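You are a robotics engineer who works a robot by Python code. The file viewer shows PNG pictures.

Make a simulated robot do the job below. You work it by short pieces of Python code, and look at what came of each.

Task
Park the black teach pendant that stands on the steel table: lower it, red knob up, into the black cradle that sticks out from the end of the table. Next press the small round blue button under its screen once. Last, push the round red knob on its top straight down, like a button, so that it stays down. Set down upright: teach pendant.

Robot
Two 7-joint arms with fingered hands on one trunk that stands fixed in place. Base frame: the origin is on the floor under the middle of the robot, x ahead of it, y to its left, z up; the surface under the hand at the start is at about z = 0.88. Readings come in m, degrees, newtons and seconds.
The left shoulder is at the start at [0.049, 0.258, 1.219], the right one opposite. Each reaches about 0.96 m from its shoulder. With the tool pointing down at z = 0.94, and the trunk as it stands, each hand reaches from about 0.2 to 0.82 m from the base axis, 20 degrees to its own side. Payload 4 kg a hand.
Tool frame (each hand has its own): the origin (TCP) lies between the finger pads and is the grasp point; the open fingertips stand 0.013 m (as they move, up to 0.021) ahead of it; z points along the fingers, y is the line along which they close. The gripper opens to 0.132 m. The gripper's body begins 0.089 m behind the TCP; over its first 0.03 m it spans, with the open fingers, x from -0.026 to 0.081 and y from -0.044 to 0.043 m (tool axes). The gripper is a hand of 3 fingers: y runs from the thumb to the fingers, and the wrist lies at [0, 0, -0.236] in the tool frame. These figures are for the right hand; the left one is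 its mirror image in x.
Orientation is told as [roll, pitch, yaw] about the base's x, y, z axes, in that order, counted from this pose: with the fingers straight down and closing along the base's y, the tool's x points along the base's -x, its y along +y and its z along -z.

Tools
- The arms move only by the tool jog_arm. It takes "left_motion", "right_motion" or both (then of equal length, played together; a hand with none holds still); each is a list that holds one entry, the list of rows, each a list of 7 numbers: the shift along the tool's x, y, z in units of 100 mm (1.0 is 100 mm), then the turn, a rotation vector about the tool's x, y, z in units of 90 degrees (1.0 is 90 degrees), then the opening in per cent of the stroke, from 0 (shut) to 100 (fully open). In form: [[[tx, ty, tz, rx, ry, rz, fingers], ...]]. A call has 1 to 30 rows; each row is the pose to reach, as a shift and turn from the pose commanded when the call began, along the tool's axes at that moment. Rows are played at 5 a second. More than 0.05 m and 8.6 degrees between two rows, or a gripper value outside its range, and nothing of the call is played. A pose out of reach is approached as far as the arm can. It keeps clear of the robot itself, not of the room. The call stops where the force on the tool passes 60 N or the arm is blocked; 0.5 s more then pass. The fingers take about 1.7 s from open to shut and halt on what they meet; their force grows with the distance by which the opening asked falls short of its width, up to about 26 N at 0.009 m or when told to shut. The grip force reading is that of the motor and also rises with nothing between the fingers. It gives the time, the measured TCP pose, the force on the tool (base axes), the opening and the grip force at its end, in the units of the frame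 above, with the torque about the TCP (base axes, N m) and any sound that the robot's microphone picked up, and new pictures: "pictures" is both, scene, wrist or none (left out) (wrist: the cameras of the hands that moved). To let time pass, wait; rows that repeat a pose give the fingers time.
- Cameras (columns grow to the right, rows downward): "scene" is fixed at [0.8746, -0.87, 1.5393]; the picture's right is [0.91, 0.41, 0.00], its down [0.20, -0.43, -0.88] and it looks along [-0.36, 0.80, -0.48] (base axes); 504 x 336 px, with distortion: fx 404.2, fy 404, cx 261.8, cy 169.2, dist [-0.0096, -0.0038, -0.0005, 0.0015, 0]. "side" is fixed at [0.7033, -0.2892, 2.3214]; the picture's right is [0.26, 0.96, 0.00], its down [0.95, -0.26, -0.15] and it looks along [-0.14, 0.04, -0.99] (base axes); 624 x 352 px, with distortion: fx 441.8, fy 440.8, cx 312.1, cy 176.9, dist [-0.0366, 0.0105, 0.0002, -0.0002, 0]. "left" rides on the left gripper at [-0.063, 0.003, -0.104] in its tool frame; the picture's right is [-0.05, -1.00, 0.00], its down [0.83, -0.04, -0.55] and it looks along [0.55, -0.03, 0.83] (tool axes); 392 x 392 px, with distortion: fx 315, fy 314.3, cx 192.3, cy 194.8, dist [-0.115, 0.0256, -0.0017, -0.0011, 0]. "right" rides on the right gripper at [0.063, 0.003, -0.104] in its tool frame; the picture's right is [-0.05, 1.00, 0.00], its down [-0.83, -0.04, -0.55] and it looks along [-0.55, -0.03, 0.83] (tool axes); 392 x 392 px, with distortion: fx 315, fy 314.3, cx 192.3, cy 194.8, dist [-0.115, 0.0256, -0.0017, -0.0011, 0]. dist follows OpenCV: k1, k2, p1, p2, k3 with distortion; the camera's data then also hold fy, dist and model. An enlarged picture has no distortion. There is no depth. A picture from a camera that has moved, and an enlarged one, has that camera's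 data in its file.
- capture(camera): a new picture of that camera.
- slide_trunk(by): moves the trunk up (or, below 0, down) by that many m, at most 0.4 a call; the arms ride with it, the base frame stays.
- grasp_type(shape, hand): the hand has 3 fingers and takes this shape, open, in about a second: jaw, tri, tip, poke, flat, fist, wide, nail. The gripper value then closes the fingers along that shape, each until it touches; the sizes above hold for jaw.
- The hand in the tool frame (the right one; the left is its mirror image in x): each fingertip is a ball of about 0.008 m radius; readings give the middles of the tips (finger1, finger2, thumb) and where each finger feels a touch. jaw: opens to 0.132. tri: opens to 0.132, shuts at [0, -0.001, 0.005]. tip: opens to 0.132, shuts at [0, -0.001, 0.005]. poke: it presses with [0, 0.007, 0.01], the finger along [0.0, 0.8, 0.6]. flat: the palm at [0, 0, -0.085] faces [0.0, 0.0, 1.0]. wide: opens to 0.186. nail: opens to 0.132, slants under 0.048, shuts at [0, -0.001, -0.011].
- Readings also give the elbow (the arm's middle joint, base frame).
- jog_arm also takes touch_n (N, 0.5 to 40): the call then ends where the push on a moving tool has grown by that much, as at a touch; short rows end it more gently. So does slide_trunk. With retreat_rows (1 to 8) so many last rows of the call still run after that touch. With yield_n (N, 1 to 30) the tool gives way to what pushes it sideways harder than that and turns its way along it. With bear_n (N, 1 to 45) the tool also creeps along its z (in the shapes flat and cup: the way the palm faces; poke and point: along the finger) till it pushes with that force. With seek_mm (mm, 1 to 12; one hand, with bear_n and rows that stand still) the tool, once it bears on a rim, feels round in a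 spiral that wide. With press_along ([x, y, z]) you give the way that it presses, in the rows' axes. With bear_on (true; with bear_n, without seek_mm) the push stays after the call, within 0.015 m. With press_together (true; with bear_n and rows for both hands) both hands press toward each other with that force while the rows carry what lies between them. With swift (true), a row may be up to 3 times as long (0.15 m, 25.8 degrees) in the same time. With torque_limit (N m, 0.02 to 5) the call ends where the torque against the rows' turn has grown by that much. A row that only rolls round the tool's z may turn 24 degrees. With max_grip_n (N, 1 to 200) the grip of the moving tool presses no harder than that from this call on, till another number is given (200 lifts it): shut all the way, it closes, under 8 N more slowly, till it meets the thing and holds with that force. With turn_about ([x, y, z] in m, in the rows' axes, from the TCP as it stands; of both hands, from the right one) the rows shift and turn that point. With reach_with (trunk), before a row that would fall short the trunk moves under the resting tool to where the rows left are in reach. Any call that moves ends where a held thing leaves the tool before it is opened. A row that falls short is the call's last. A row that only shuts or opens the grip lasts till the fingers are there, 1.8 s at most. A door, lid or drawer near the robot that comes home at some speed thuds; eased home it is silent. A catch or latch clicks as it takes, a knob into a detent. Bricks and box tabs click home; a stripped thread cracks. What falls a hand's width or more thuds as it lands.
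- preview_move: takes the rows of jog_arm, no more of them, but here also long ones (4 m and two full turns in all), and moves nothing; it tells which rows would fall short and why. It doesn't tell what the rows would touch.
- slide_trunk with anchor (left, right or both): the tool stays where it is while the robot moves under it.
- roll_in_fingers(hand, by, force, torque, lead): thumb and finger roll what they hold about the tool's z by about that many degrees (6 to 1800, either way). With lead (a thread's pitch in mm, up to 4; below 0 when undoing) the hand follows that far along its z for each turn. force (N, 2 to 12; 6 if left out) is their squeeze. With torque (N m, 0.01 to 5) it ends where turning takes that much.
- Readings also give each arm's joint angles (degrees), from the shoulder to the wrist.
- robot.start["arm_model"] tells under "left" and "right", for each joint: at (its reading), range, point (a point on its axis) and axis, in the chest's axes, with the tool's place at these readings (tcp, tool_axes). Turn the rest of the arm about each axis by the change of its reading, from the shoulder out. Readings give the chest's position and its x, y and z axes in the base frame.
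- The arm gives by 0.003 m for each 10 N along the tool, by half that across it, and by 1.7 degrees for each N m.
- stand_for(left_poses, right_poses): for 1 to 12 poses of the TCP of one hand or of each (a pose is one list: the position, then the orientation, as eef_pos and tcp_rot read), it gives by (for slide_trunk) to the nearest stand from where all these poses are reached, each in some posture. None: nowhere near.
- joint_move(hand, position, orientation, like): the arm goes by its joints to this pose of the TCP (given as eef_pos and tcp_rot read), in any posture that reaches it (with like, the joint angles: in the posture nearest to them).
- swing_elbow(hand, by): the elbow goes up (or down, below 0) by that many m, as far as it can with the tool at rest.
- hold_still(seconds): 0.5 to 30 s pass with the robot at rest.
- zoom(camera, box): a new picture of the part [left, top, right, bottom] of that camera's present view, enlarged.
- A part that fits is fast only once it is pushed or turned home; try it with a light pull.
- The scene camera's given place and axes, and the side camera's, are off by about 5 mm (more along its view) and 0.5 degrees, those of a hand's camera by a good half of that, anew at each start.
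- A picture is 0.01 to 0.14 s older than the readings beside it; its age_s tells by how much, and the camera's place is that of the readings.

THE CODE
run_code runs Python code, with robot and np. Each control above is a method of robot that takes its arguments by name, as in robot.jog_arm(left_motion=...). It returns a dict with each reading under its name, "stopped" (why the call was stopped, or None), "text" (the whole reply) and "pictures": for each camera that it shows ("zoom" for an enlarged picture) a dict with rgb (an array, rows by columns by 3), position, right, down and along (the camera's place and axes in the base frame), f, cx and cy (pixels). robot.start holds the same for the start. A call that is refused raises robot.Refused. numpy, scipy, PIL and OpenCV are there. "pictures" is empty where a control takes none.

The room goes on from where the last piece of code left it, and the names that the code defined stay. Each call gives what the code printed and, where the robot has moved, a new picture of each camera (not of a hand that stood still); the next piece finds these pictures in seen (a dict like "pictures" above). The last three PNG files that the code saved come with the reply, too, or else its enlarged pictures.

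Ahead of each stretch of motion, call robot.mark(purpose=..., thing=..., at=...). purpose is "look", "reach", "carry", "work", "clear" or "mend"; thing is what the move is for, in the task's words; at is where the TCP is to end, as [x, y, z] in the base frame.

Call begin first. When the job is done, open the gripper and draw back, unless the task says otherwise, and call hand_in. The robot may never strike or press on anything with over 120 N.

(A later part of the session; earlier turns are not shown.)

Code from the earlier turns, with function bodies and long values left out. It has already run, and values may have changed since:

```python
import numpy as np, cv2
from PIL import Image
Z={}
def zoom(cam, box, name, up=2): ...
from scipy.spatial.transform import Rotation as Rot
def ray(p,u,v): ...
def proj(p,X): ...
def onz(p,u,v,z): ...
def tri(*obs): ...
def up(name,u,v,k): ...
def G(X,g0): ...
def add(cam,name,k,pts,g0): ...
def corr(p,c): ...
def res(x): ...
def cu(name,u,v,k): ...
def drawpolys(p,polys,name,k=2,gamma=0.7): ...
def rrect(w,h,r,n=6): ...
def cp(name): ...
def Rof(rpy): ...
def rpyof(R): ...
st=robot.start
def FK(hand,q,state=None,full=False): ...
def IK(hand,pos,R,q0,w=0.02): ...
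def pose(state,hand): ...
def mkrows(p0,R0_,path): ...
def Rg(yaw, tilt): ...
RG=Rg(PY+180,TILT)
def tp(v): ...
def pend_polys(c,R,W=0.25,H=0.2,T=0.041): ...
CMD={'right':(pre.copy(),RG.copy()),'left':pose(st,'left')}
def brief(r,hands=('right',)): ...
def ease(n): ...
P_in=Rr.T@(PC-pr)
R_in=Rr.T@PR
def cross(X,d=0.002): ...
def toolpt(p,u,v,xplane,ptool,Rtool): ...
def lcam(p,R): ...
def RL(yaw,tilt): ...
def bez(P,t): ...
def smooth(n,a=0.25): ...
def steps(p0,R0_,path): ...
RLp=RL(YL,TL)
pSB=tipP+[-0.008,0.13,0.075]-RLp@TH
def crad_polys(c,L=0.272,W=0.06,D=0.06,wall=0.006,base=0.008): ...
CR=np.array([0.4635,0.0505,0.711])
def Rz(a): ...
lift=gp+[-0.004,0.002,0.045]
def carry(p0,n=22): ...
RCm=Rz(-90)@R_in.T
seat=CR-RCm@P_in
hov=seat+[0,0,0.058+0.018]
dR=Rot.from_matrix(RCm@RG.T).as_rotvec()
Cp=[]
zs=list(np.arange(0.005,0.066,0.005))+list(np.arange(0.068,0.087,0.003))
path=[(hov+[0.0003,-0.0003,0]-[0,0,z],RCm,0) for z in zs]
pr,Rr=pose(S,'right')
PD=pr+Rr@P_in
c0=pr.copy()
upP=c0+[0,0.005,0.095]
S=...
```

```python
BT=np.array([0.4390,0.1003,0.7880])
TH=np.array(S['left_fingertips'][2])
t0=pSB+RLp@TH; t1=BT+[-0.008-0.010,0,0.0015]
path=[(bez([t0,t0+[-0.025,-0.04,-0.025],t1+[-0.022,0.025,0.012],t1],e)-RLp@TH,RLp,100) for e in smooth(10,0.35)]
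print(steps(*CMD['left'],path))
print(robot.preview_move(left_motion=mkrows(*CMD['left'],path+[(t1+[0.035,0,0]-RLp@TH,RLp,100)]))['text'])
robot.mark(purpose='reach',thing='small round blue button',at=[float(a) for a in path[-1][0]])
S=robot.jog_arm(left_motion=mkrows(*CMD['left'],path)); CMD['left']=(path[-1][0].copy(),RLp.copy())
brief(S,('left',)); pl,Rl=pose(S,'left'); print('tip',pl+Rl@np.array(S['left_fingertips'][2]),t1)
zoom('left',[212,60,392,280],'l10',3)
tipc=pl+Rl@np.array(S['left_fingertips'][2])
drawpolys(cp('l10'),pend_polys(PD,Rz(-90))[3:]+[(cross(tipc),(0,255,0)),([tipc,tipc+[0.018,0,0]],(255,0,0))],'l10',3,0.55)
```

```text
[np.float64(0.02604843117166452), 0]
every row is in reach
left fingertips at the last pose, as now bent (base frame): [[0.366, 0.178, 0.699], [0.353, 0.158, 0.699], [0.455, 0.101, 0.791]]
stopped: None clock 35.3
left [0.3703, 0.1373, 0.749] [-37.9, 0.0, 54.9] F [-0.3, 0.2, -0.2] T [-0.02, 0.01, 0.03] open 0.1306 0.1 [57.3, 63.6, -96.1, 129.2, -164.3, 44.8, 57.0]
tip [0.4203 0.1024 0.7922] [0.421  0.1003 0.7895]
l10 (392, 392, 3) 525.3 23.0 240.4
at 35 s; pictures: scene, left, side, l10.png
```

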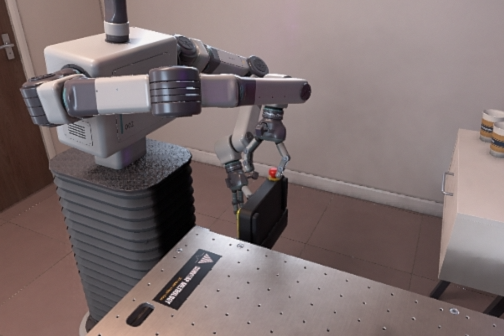

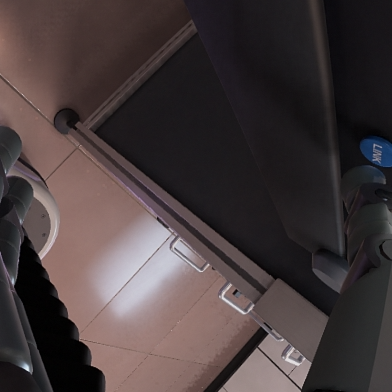

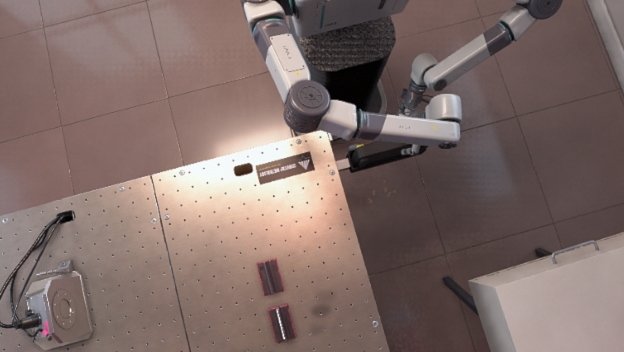

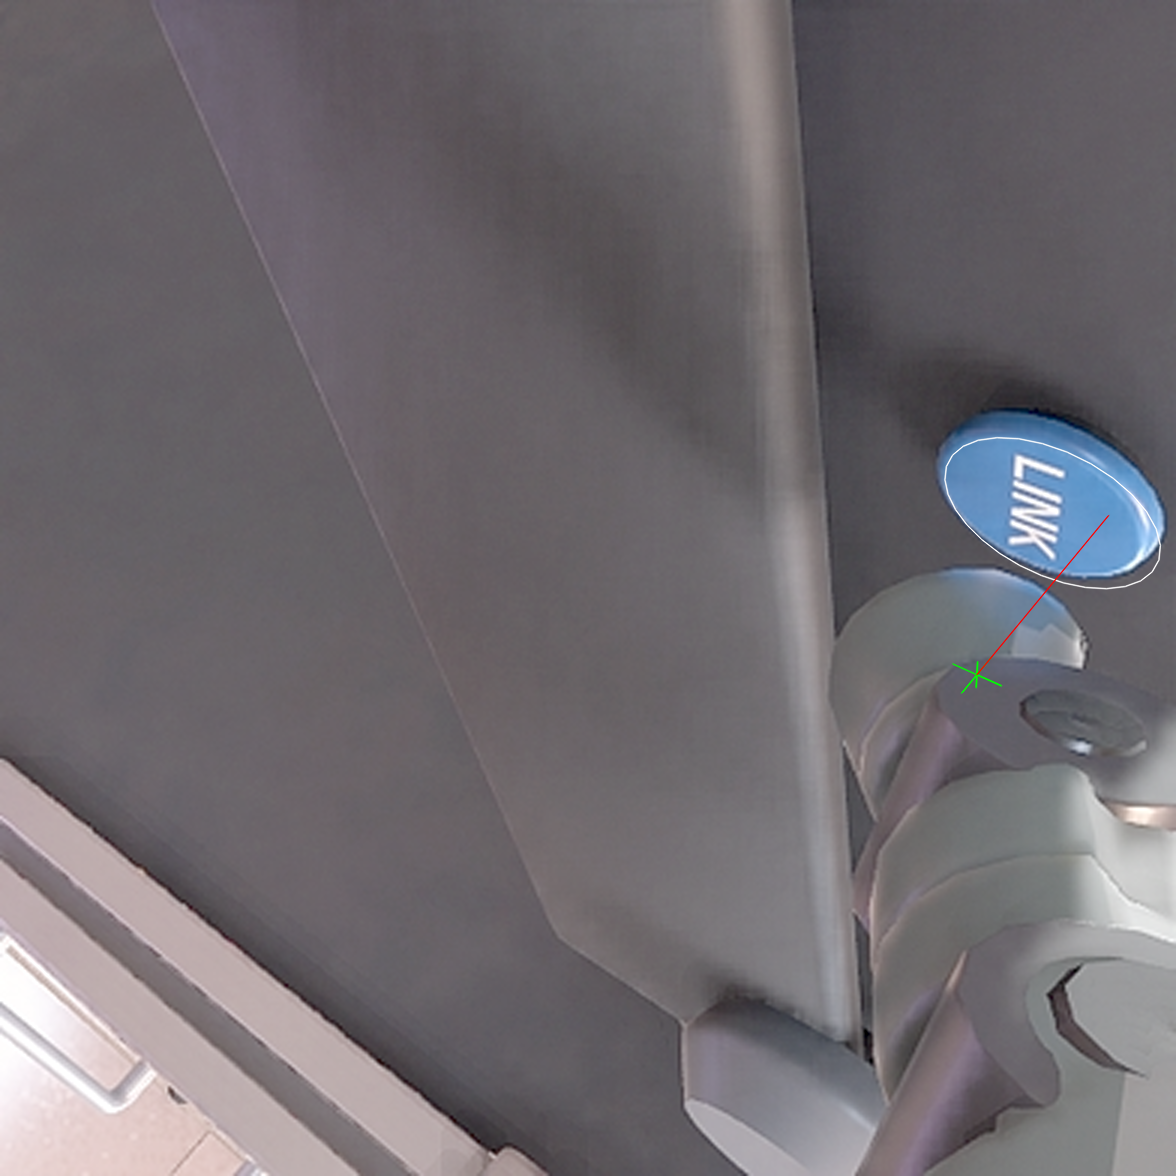

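```python
print(tri(cu('l9',690,693,3),cu('l10',1040,505,3)))
o,d=ray(*cu('l10',1040,505,3))
for x in (0.438,0.439,0.440): print(o+d*(x-o[0])/d[0])
print(Z['l10']['position'], pl+Rl@np.array([-0.063,0.003,-0.104]), S['pictures'].keys(), seen['left']['position'])
o,d=ray(*cu('l10',958,680,3)); print('tip seen',o+d*((tipc-o)@d))
```

```text
(array([0.4385, 0.1   , 0.7868]), [0.0002, 0.0002])
[0.438  0.1009 0.7869]
[0.439  0.0994 0.7864]
[0.44   0.0979 0.7859]
[0.3521 0.2259 0.8285] [0.3523 0.2269 0.8292] dict_keys([]) [0.3521 0.2259 0.8285]
tip seen [0.4194 0.1021 0.7913]
at 35 s; pictures: none, as the robot has not moved
```

```python
p0_,R0_=CMD['left']
trim=np.array([0,-0.001,-0.0012])
xs=[0.003,0.006]+list(np.arange(0.008,0.0361,0.002))
path=[(p0_+trim*min(1,x/0.006)+[x,0,0],RLp,100) for x in xs]
end=path[-1][0]
path+=[(end-[b,0,0],RLp,100) for b in (0.004,0.008,0.012,0.017,0.024,0.032)]
robot.mark(purpose='work',thing='small round blue button',at=[float(a) for a in p0_+trim+[0.016,0,0]])
S=robot.jog_arm(left_motion=mkrows(p0_,R0_,path),touch_n=9,retreat_rows=6)
print(S['text'])
zoom('left',[212,40,392,280],'l11',3); zoom('scene',[215,150,315,260],'s10',2); zoom('right',[100,0,392,392],'r3',2)
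drawpolys(cp('l11'),pend_polys(PD,Rz(-90))[3:],'l11',3,0.55)
```

```text
clock: 39.2
left_eef_pos: [0.3516, 0.1374, 0.7462]
left_tcp_rot: [-38.0, 0.1, 54.7]
left_ft_force: [1.1, 0.6, 0.2]
left_ft_torque: [0.0, 0.01, 0.03]
left_opening: 0.1313
left_gripper_force: 0.0
left_shape: jaw
left_fingertips: [[-0.0121, 0.0744, 0.0051], [0.0125, 0.0744, 0.0052], [-0.0002, -0.0747, 0.0034]]
left_joint angles: [33.8, 65.6, -74.0, 130.8, -164.2, 45.5, 46.9]
left_elbow: [0.1319, 0.5552, 1.0783]
right_eef_pos: [0.4621, 0.0574, 0.9763]
right_tcp_rot: [0.0, 19.7, 90.1]
right_ft_force: [-0.3, 0.2, -0.1]
right_ft_torque: [0.0, -0.01, -0.02]
right_opening: 0.0716
right_gripper_force: 0.0
right_shape: jaw
right_fingertips: [[0.0127, 0.0444, 0.005], [-0.0113, 0.0432, 0.0047], [-0.0003, -0.0446, 0.004]]
right_joint angles: [107.3, -1.1, -106.4, 74.2, -80.6, 96.0, 72.3]
right_elbow: [0.3827, -0.2212, 1.2789]
left joints allow a turn about the tool's z of: [220.0, -220.0]
a touch in row 9; it went on from row 18
trunk travel left (down, up): [-0.256, 0.205]
chest position: [0.0107, 0.0023, 1.228]
chest axes: [[0.9937, -0.0003, -0.112], [0.0001, 1.0, -0.0018], [0.112, 0.0018, 0.9937]]
heard: click
l11 (392, 392, 3) 479.6 55.1 253.6
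s10 (332, 504, 3) 1216.6 242.4 57.8
r3 (392, 392, 3) 286.6 190.6 193.5
at 39 s; pictures: scene, left, side, s10.png, r3.png, l11.png
```

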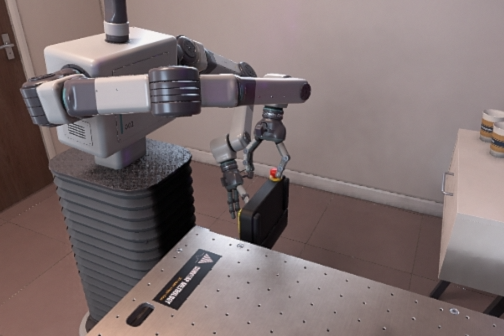

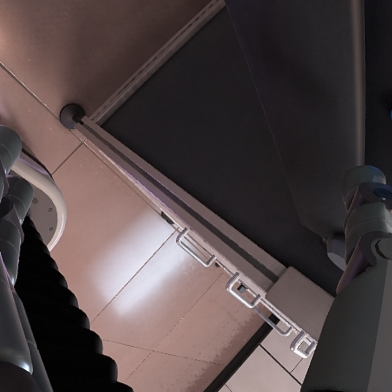

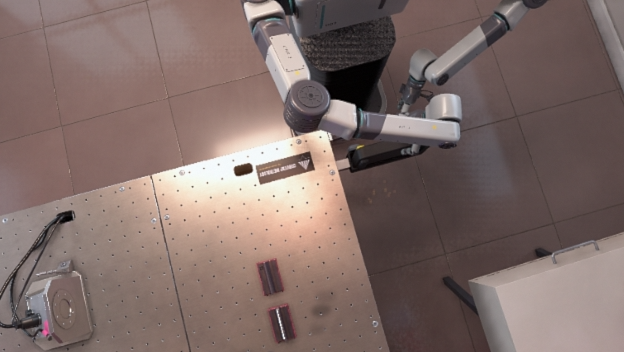

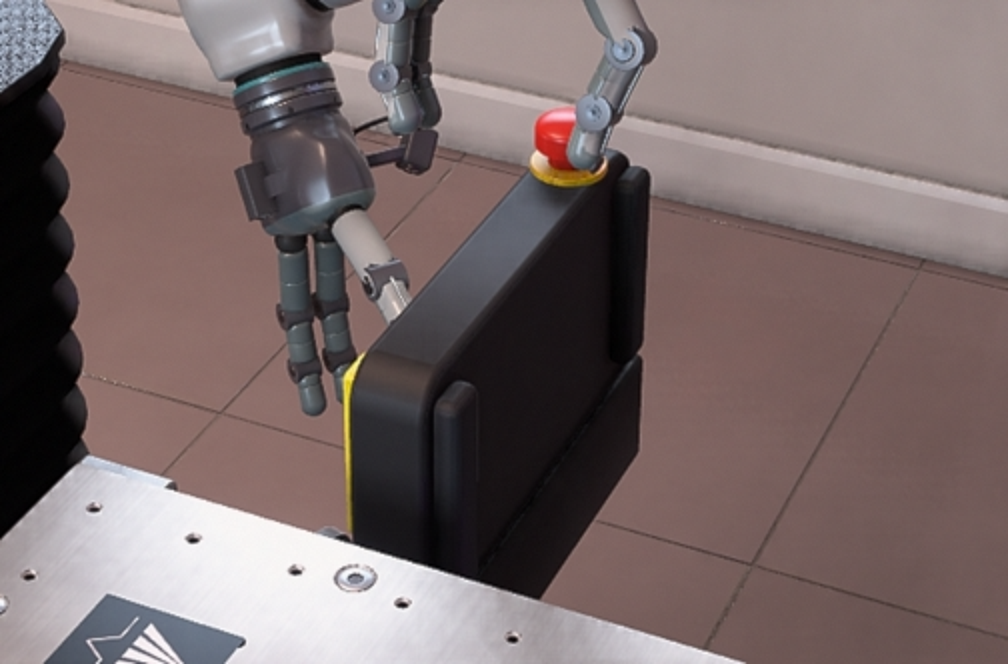

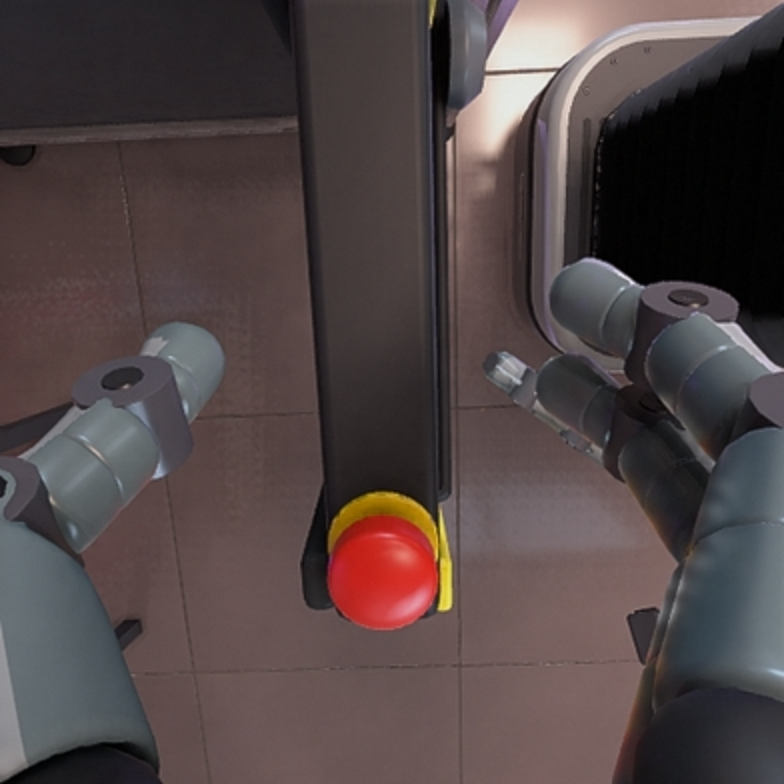

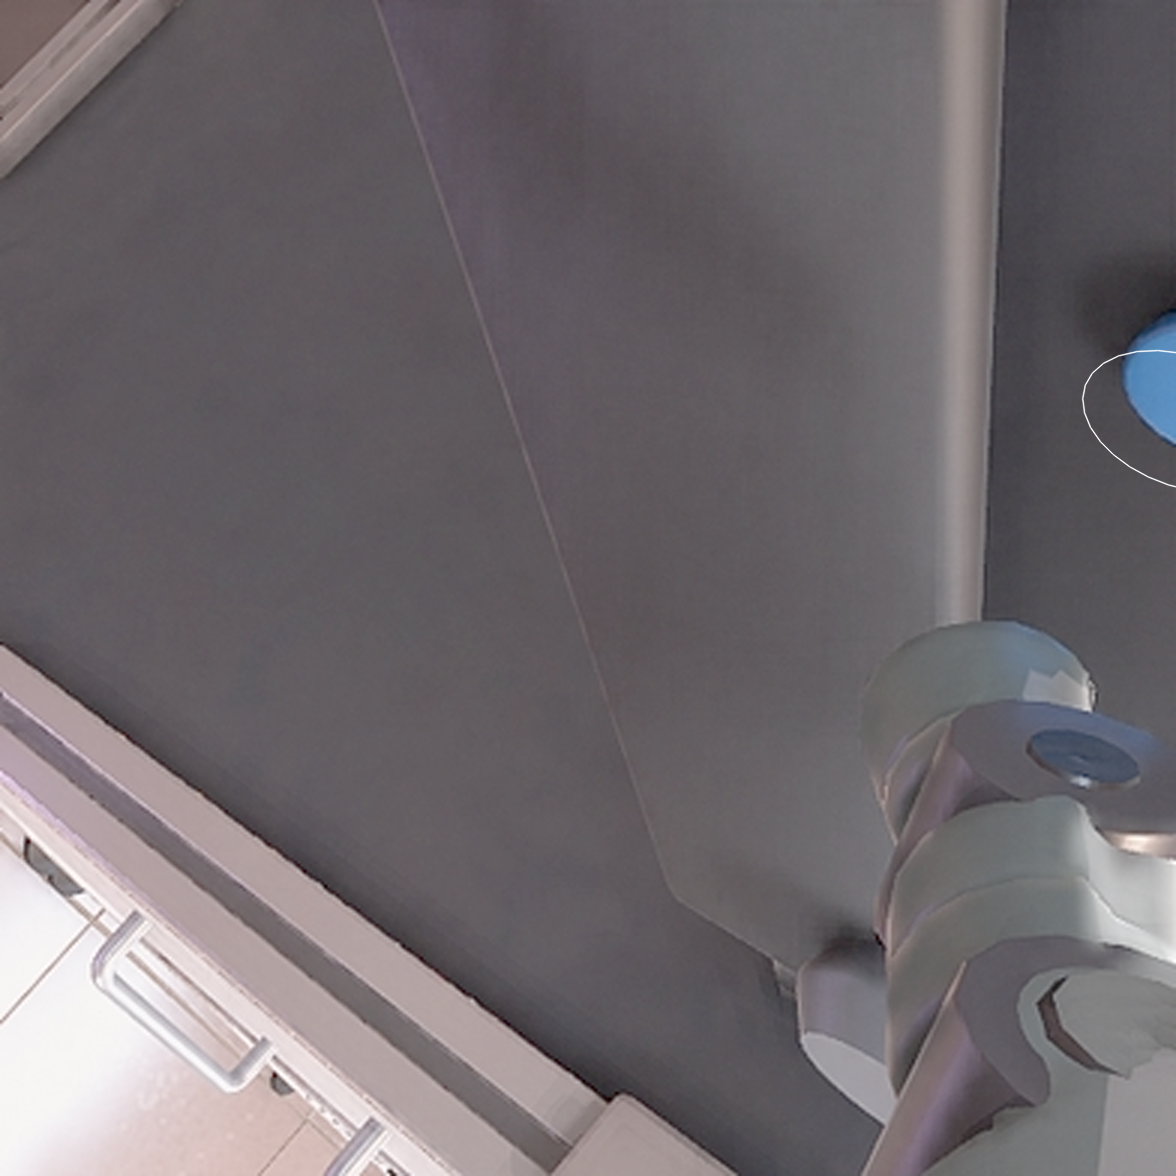

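```python
pl,Rl=pose(S,'left')
pB=pSB+[-0.012,0.005,0.015]
path=[(bez([pl,pl+[-0.005,0.05,0.025],pB],e),RLp,100) for e in smooth(7,0.35)]
print(robot.preview_move(left_motion=mkrows(pl,RLp,path))['text'])
robot.mark(purpose='clear',thing='small round blue button',at=[float(a) for a in pB])
S=robot.jog_arm(left_motion=mkrows(pl,RLp,path)); CMD['left']=(pB.copy(),RLp.copy())
brief(S,('left','right'))
zoom('left',[190,100,392,310],'l12',3)
drawpolys(cp('l12'),[],'l12',3,0.6)
```

```text
every row is in reach
left fingertips at the last pose, as now bent (base frame): [[0.322, 0.311, 0.782], [0.308, 0.291, 0.782], [0.411, 0.234, 0.874]]
stopped: None clock 41.5
left [0.3615, 0.2678, 0.8291] [-38.1, 0.2, 54.8] F [0.7, -0.5, -0.3] T [0.04, 0.01, 0.01] open 0.1313 0.0 [38.4, 94.9, -70.4, 134.3, -134.1, 24.1, 26.2]
right [0.4625, 0.0574, 0.9758] [0.1, 19.7, 90.1] F [0.3, -0.6, 0.2] T [0.0, 0.0, 0.04] open 0.0716 0.1 [107.3, -1.1, -106.4, 74.3, -80.7, 96.0, 72.3]
l12 (392, 392, 3) 551.2 11.0 175.5
at 42 s; pictures: scene, left, side, l12.png
```

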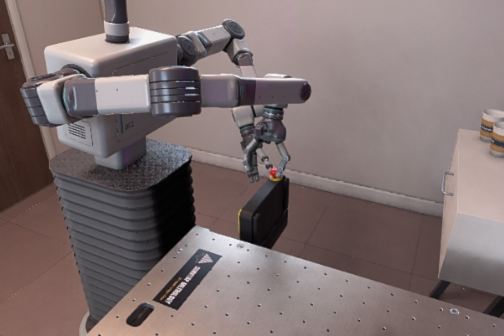

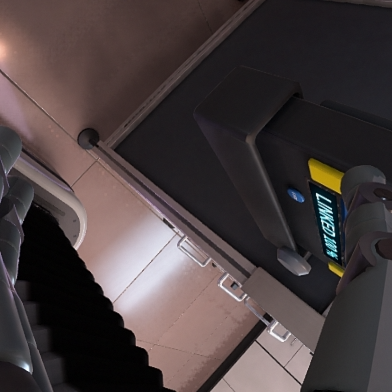

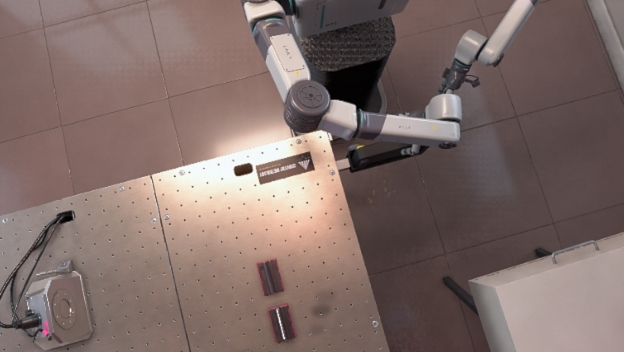

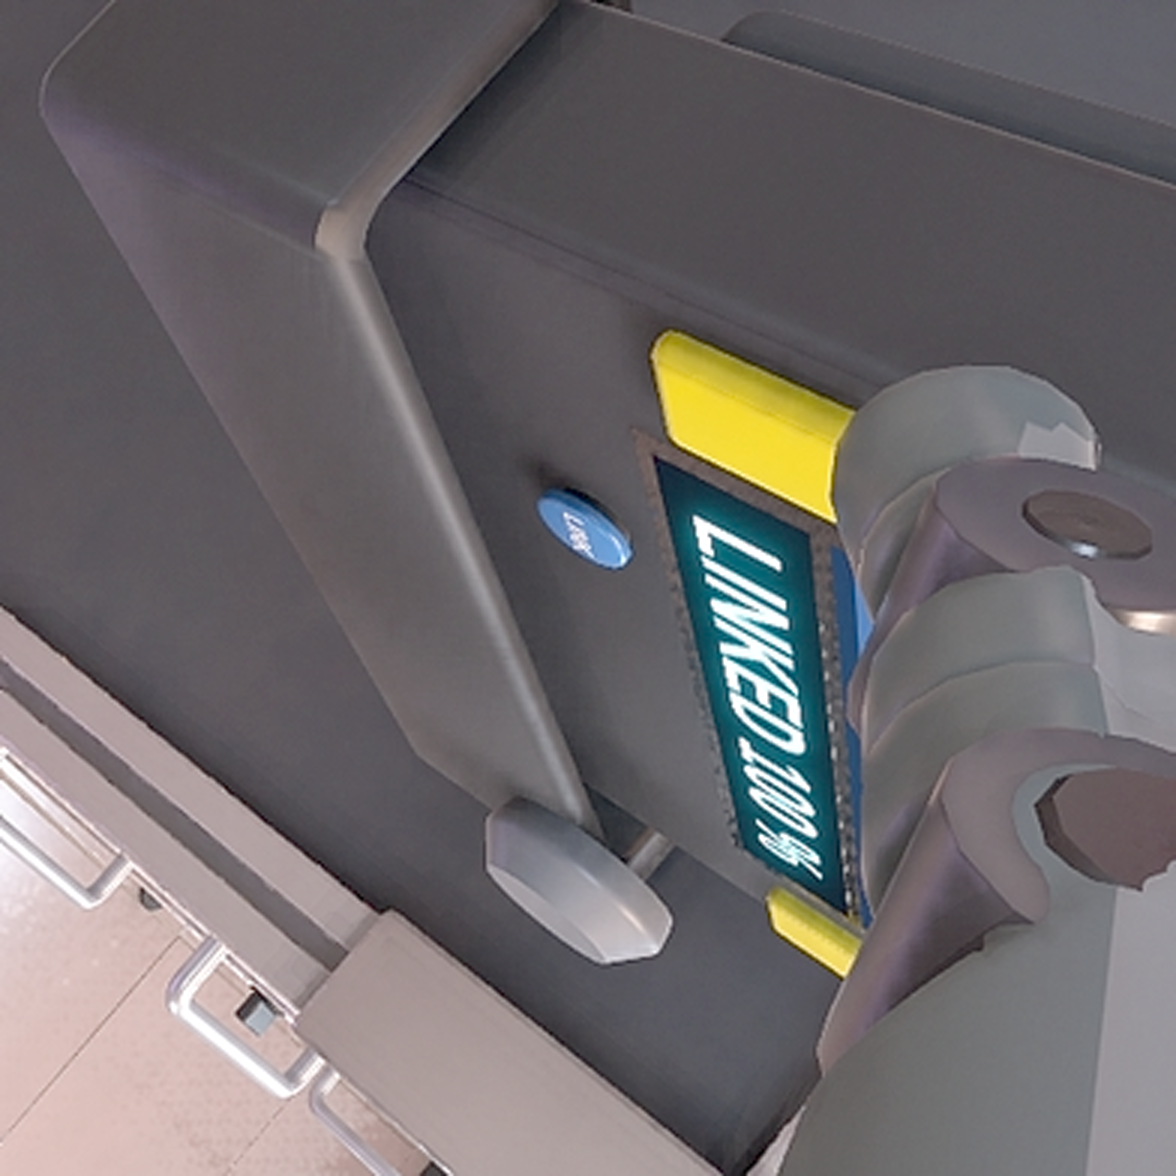

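```python
S=robot.hold_still(seconds=4)
print(S['text'][-300:])
zoom('left',[190,100,392,310],'l13',3)
zoom('side',[330,122,434,182],'t9',2)
zoom('scene',[225,160,305,255],'s11',2)
```

```text
03, -0.0446, 0.004]]
right_joint angles: [107.3, -1.1, -106.4, 74.3, -80.7, 96.0, 72.3]
right_elbow: [0.3802, -0.2231, 1.2823]
trunk travel left (down, up): [-0.256, 0.205]
chest position: [0.011, 0.0027, 1.2279]
chest axes: [[0.9937, -0.0002, -0.1124], [0.0, 1.0, -0.0022], [0.1124, 0.0021, 0.9937]]
l13 (392, 392, 3) 551.2 11.0 175.5
t9 (350, 624, 3) 2562.0 -94.8 320.3
s11 (332, 504, 3) 1408.6 240.9 32.1
at 46 s; pictures: scene, side, l13.png, t9.png, s11.png
```

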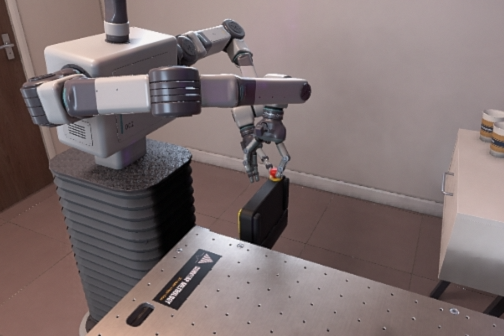

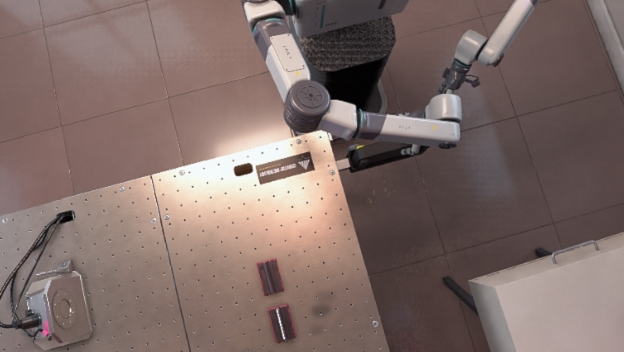

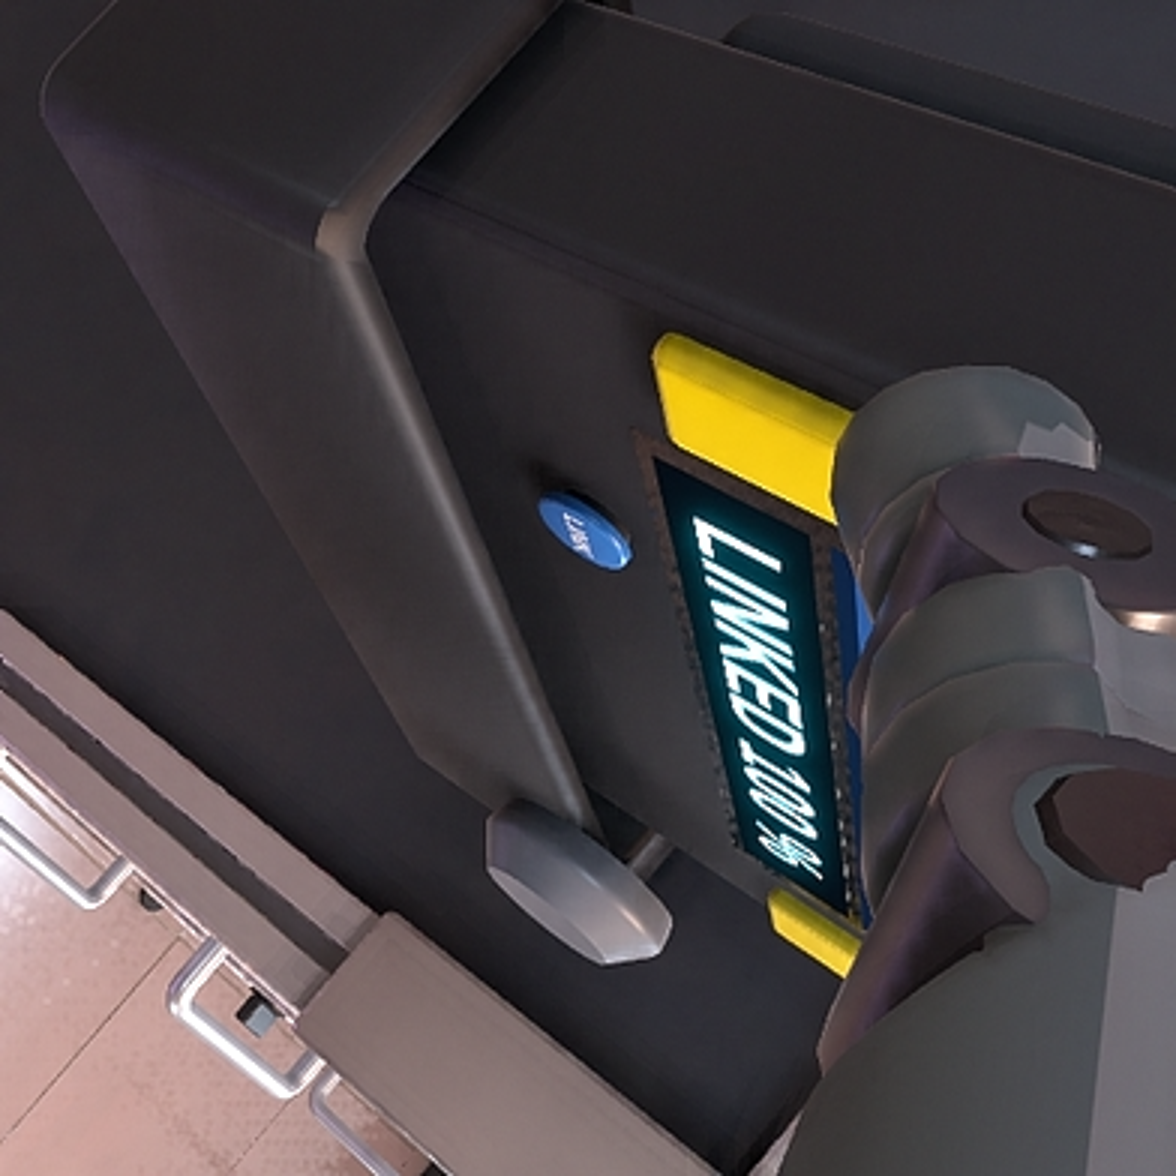

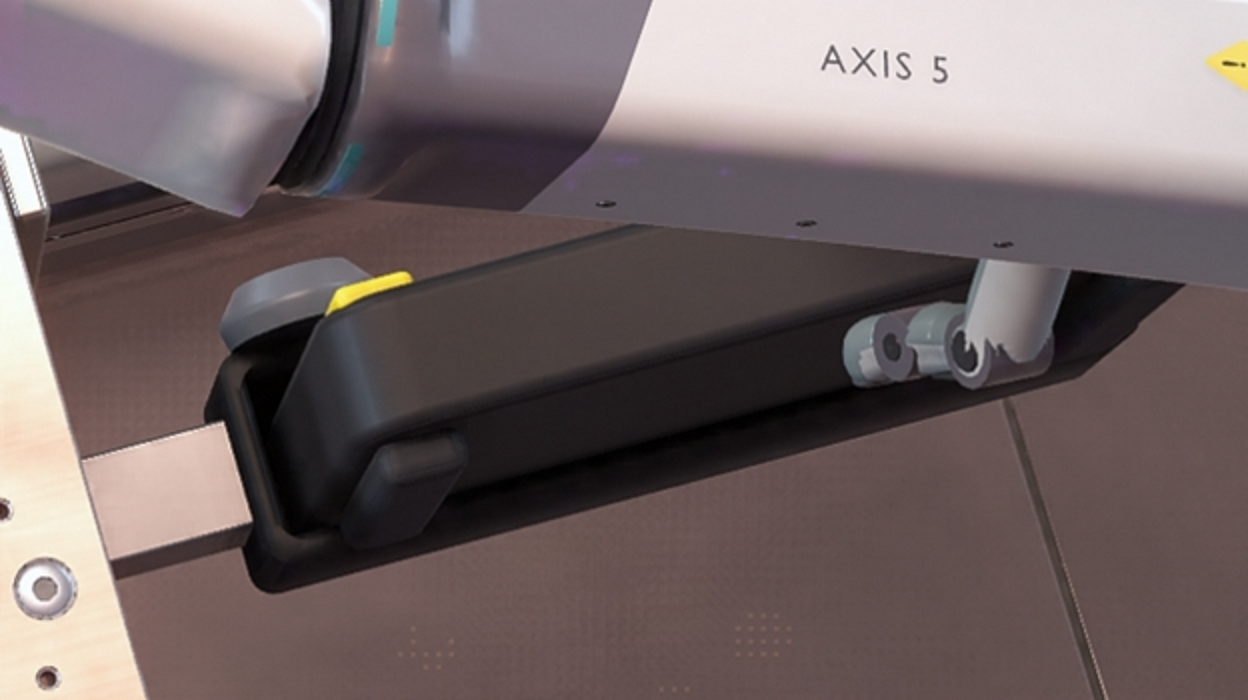

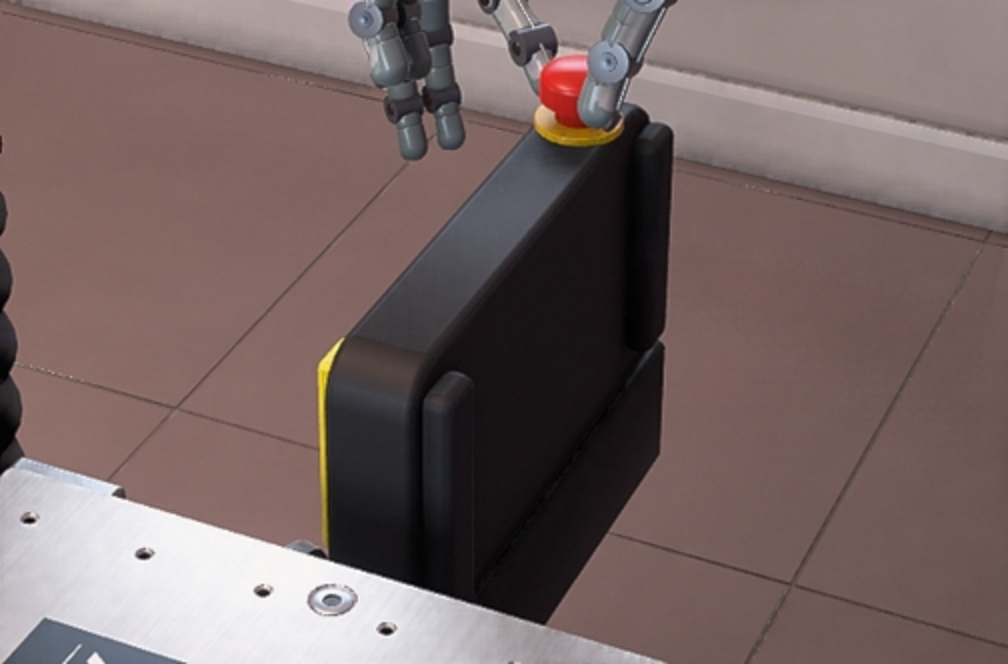

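```python
a=st['pictures']['side']['rgb'].astype(float); b=robot.capture(camera='side')['pictures']['side']['rgb'].astype(float)
a2=st['pictures']['scene']['rgb'].astype(float); b2=robot.capture(camera='scene')['pictures']['scene']['rgb'].astype(float)
d1=np.clip(128+3*(b-a),0,255).astype(np.uint8); d2=np.clip(128+3*(b2-a2),0,255).astype(np.uint8)
D=np.zeros((352,624+504,3),np.uint8); D[:,:624]=d1; D[:336,624:]=d2
Image.fromarray(D).save('diff.png')
zoom('right',[140,230,260,350],'r4',2)
zoom('scene',[245,155,305,195],'s12',2)
```

```text
r4 (392, 392, 3) 979.3 170.4 -110.0
s12 (332, 504, 3) 3348.8 142.7 117.4
at 46 s; pictures: diff.png, r4.png, s12.png
```

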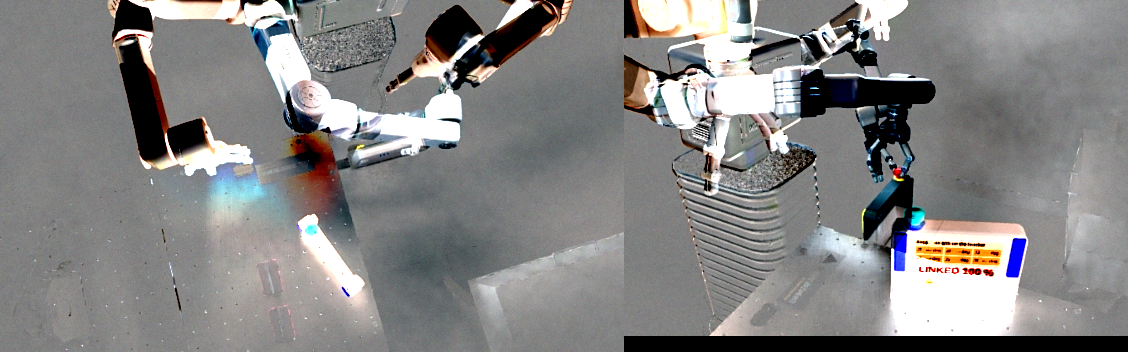

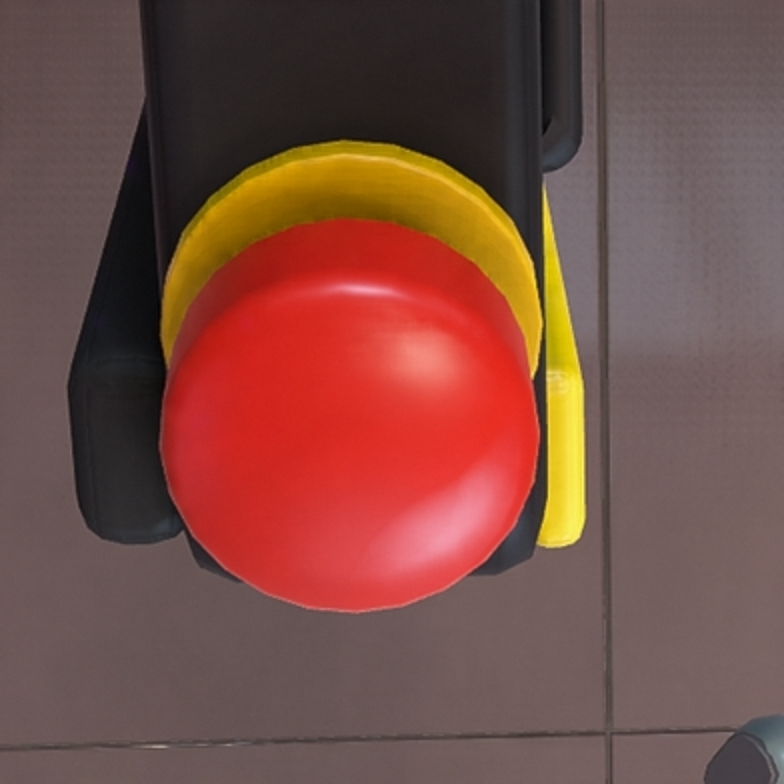

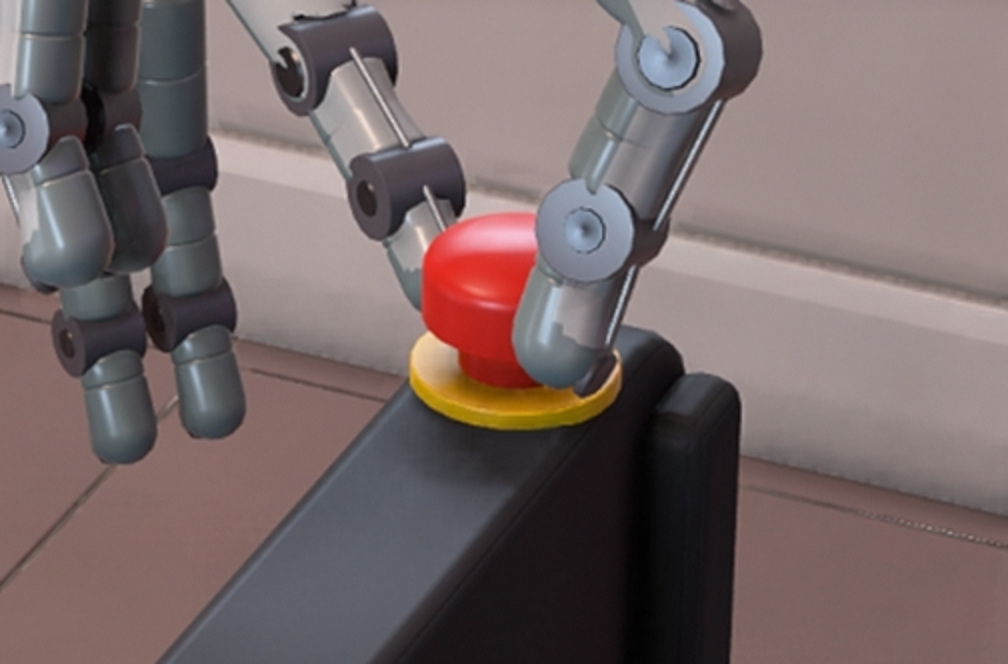

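```python
print(tri(cu('r4',350,432,2),cu('s12',513,268,2)))
K0=tri(cu('r4',350,432,2),cu('s12',513,268,2))[0]
KN=np.array([K0[0],K0[1],0.711+0.229]); print(KN, onz(*cu('r4',350,432,2),0.935))
RK=Rof([0,0,90])
cen=np.array([0,0.0015,0.013])
pK=KN+[0,0,0.014]-RK@cen
p0_,R0_=CMD['right']; dR=Rot.from_matrix(RK@R0_.T).as_rotvec()
path=[(bez([p0_,p0_+[0,0.02,0.012],pK+[0,-0.005,0.022],pK],e),Rot.from_rotvec(dR*e).as_matrix()@R0_,max(0,55-55*(i+1)/5)) for i,e in enumerate(smooth(8,0.35))]
print(pK,steps(p0_,R0_,path)); print(robot.preview_move(right_motion=mkrows(p0_,R0_,path+[(pK-[0,0,0.03],RK,0)]))['text'])
```

```text
(array([0.4671, 0.1385, 0.9317]), [0.0003, 0.0003])
[0.4671 0.1385 0.94  ] [0.4668 0.1361 0.935 ]
[0.4686 0.1385 0.967 ] [np.float64(0.02019656564615145), np.float64(3.797308220245168)]
every row is in reach
right fingertips at the last pose, as now bent (base frame): [[0.425, 0.127, 0.931], [0.425, 0.151, 0.931], [0.514, 0.14, 0.932]]
at 46 s; pictures: scene, side
```

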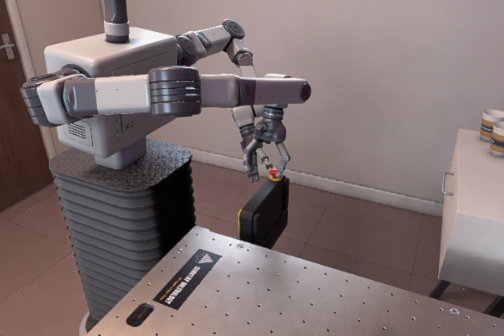

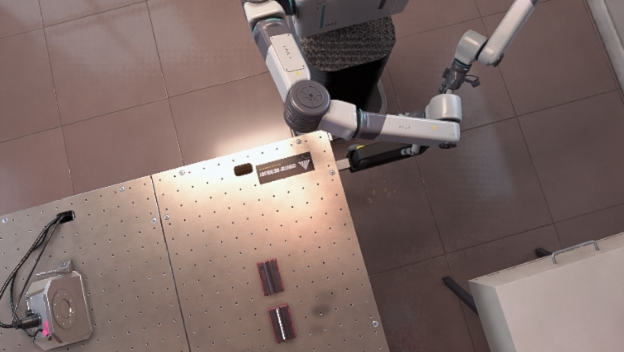

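```python
KN=np.array([0.467,0.1365,0.940]); pK=KN+[0,0,0.014]-RK@cen
path=[(bez([p0_,p0_+[0,0.02,0.012],pK+[0,-0.005,0.022],pK],e),Rot.from_rotvec(dR*e).as_matrix()@R0_,max(0,55-55*(i+1)/4)) for i,e in enumerate(smooth(8,0.35))]
robot.mark(purpose='reach',thing='round red knob',at=[float(a) for a in pK])
S=robot.jog_arm(right_motion=mkrows(p0_,R0_,path)); CMD['right']=(pK.copy(),RK.copy())
brief(S); pr,Rr=pose(S,'right'); print([pr+Rr@np.array(v) for v in S['right_fingertips']])
zoom('scene',[245,150,305,190],'s13',2); zoom('right',[100,100,300,300],'r5',2)
```

```text
stopped: None clock 47.6
right [0.4678, 0.1363, 0.9673] [0.2, 0.3, 90.0] F [-0.4, -0.5, 0.2] T [-0.01, 0.0, 0.0] open 0.0045 0.1 [102.2, 0.1, -100.4, 73.5, -81.3, 81.8, 72.1]
[array([0.4566, 0.1249, 0.9625]), array([0.4576, 0.1489, 0.9609]), array([0.4793, 0.1366, 0.9643])]
s13 (332, 504, 3) 3348.8 142.7 159.2
r5 (392, 392, 3) 599.8 180.2 185.0
at 48 s; pictures: scene, right, side, s13.png, r5.png
```

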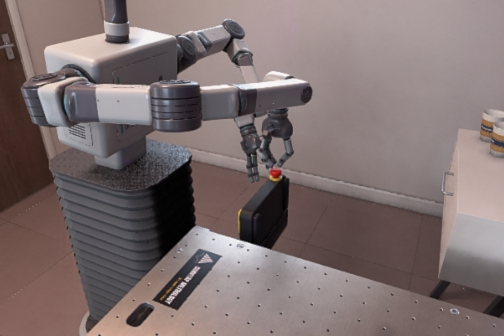

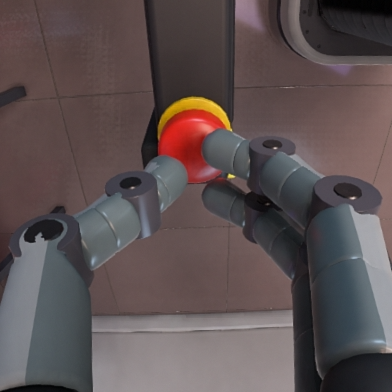

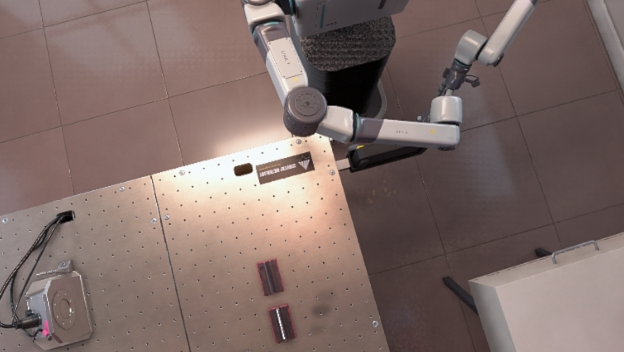

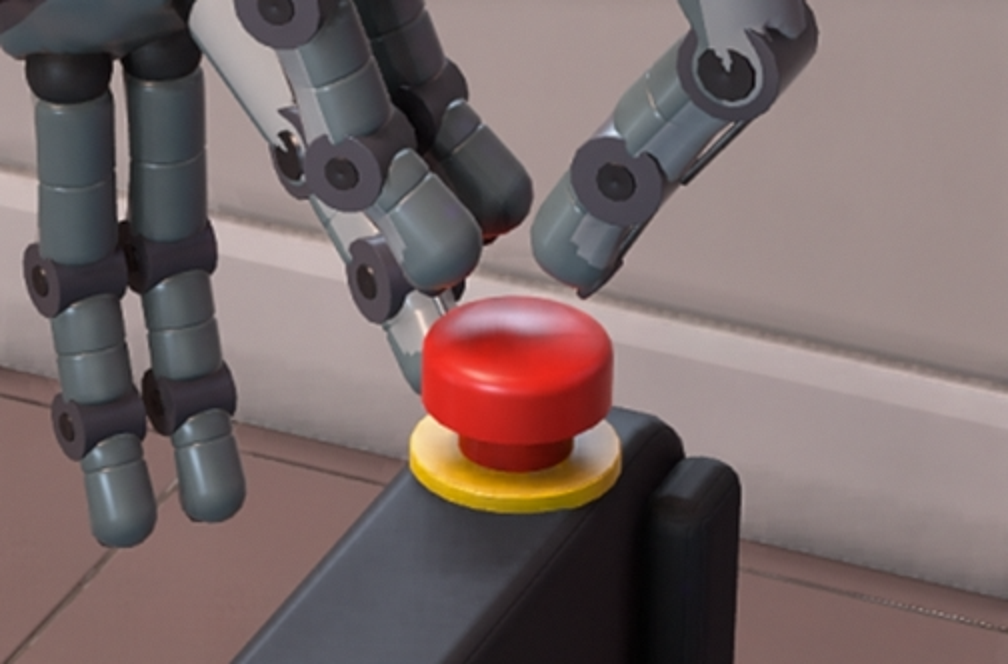

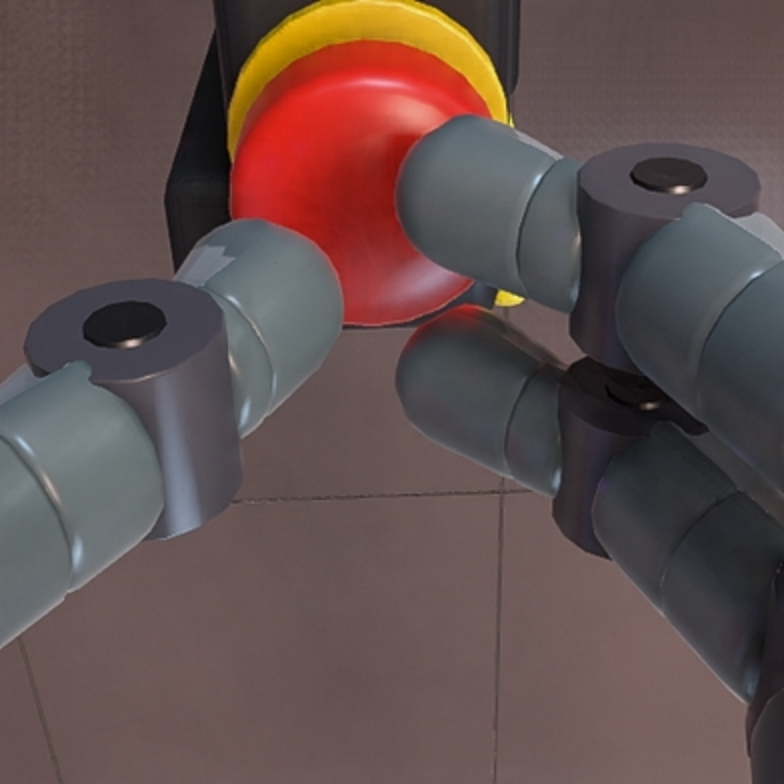

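```python
p0_,R0_=CMD['right']
zs=[0.004,0.008,0.012]+list(np.arange(0.0145,0.0401,0.0025))
path=[(p0_+[0.0005,0,-z],RK,0) for z in zs]; end=path[-1][0]
path+=[(end+[0,0,b],RK,0) for b in (0.006,0.014,0.026,0.04)]
robot.mark(purpose='work',thing='round red knob',at=[float(a) for a in p0_-[0,0,0.023]])
S=robot.jog_arm(right_motion=mkrows(p0_,R0_,path),touch_n=26,retreat_rows=4)
print(S['text'])
zoom('scene',[245,150,305,190],'s14',2); zoom('left',[190,100,392,310],'l14',2)
```

```text
clock: 51.9
left_eef_pos: [0.3626, 0.269, 0.8291]
left_tcp_rot: [-38.1, 0.1, 54.9]
left_ft_force: [-0.2, -0.6, 1.1]
left_ft_torque: [0.01, -0.02, 0.01]
left_opening: 0.1313
left_gripper_force: 0.1
left_shape: jaw
left_fingertips: [[-0.0121, 0.0744, 0.0051], [0.0125, 0.0744, 0.0052], [-0.0002, -0.0747, 0.0034]]
left_joint angles: [38.3, 95.0, -70.4, 134.3, -134.1, 24.0, 26.2]
left_elbow: [0.0551, 0.5977, 1.2322]
right_eef_pos: [0.4692, 0.138, 0.9871]
right_tcp_rot: [0.2, -0.2, 90.1]
right_ft_force: [-0.5, -0.4, 0.1]
right_ft_torque: [0.02, 0.0, 0.01]
right_opening: 0.0002
right_gripper_force: 25.9
right_shape: jaw
right_fingertips: [[0.0124, 0.0021, 0.0042], [-0.0116, 0.002, 0.0038], [0.0001, -0.0009, 0.0015]]
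right_joint angles: [103.4, 0.3, -99.0, 73.3, -80.4, 83.3, 71.8]
right_elbow: [0.3842, -0.2282, 1.2635]
right joints allow a turn about the tool's z of: [100.0, -240.0]
a touch in row 12; it went on from row 15
trunk travel left (down, up): [-0.256, 0.205]
chest position: [0.011, 0.0027, 1.2279]
chest axes: [[0.9937, -0.0002, -0.1124], [0.0, 1.0, -0.0021], [0.1124, 0.0021, 0.9937]]
heard: click
s14 (332, 504, 3) 3348.8 142.7 159.2
l14 (392, 392, 3) 551.2 11.0 175.5
at 54 s; pictures: scene, right, side, s14.png, l14.png
```

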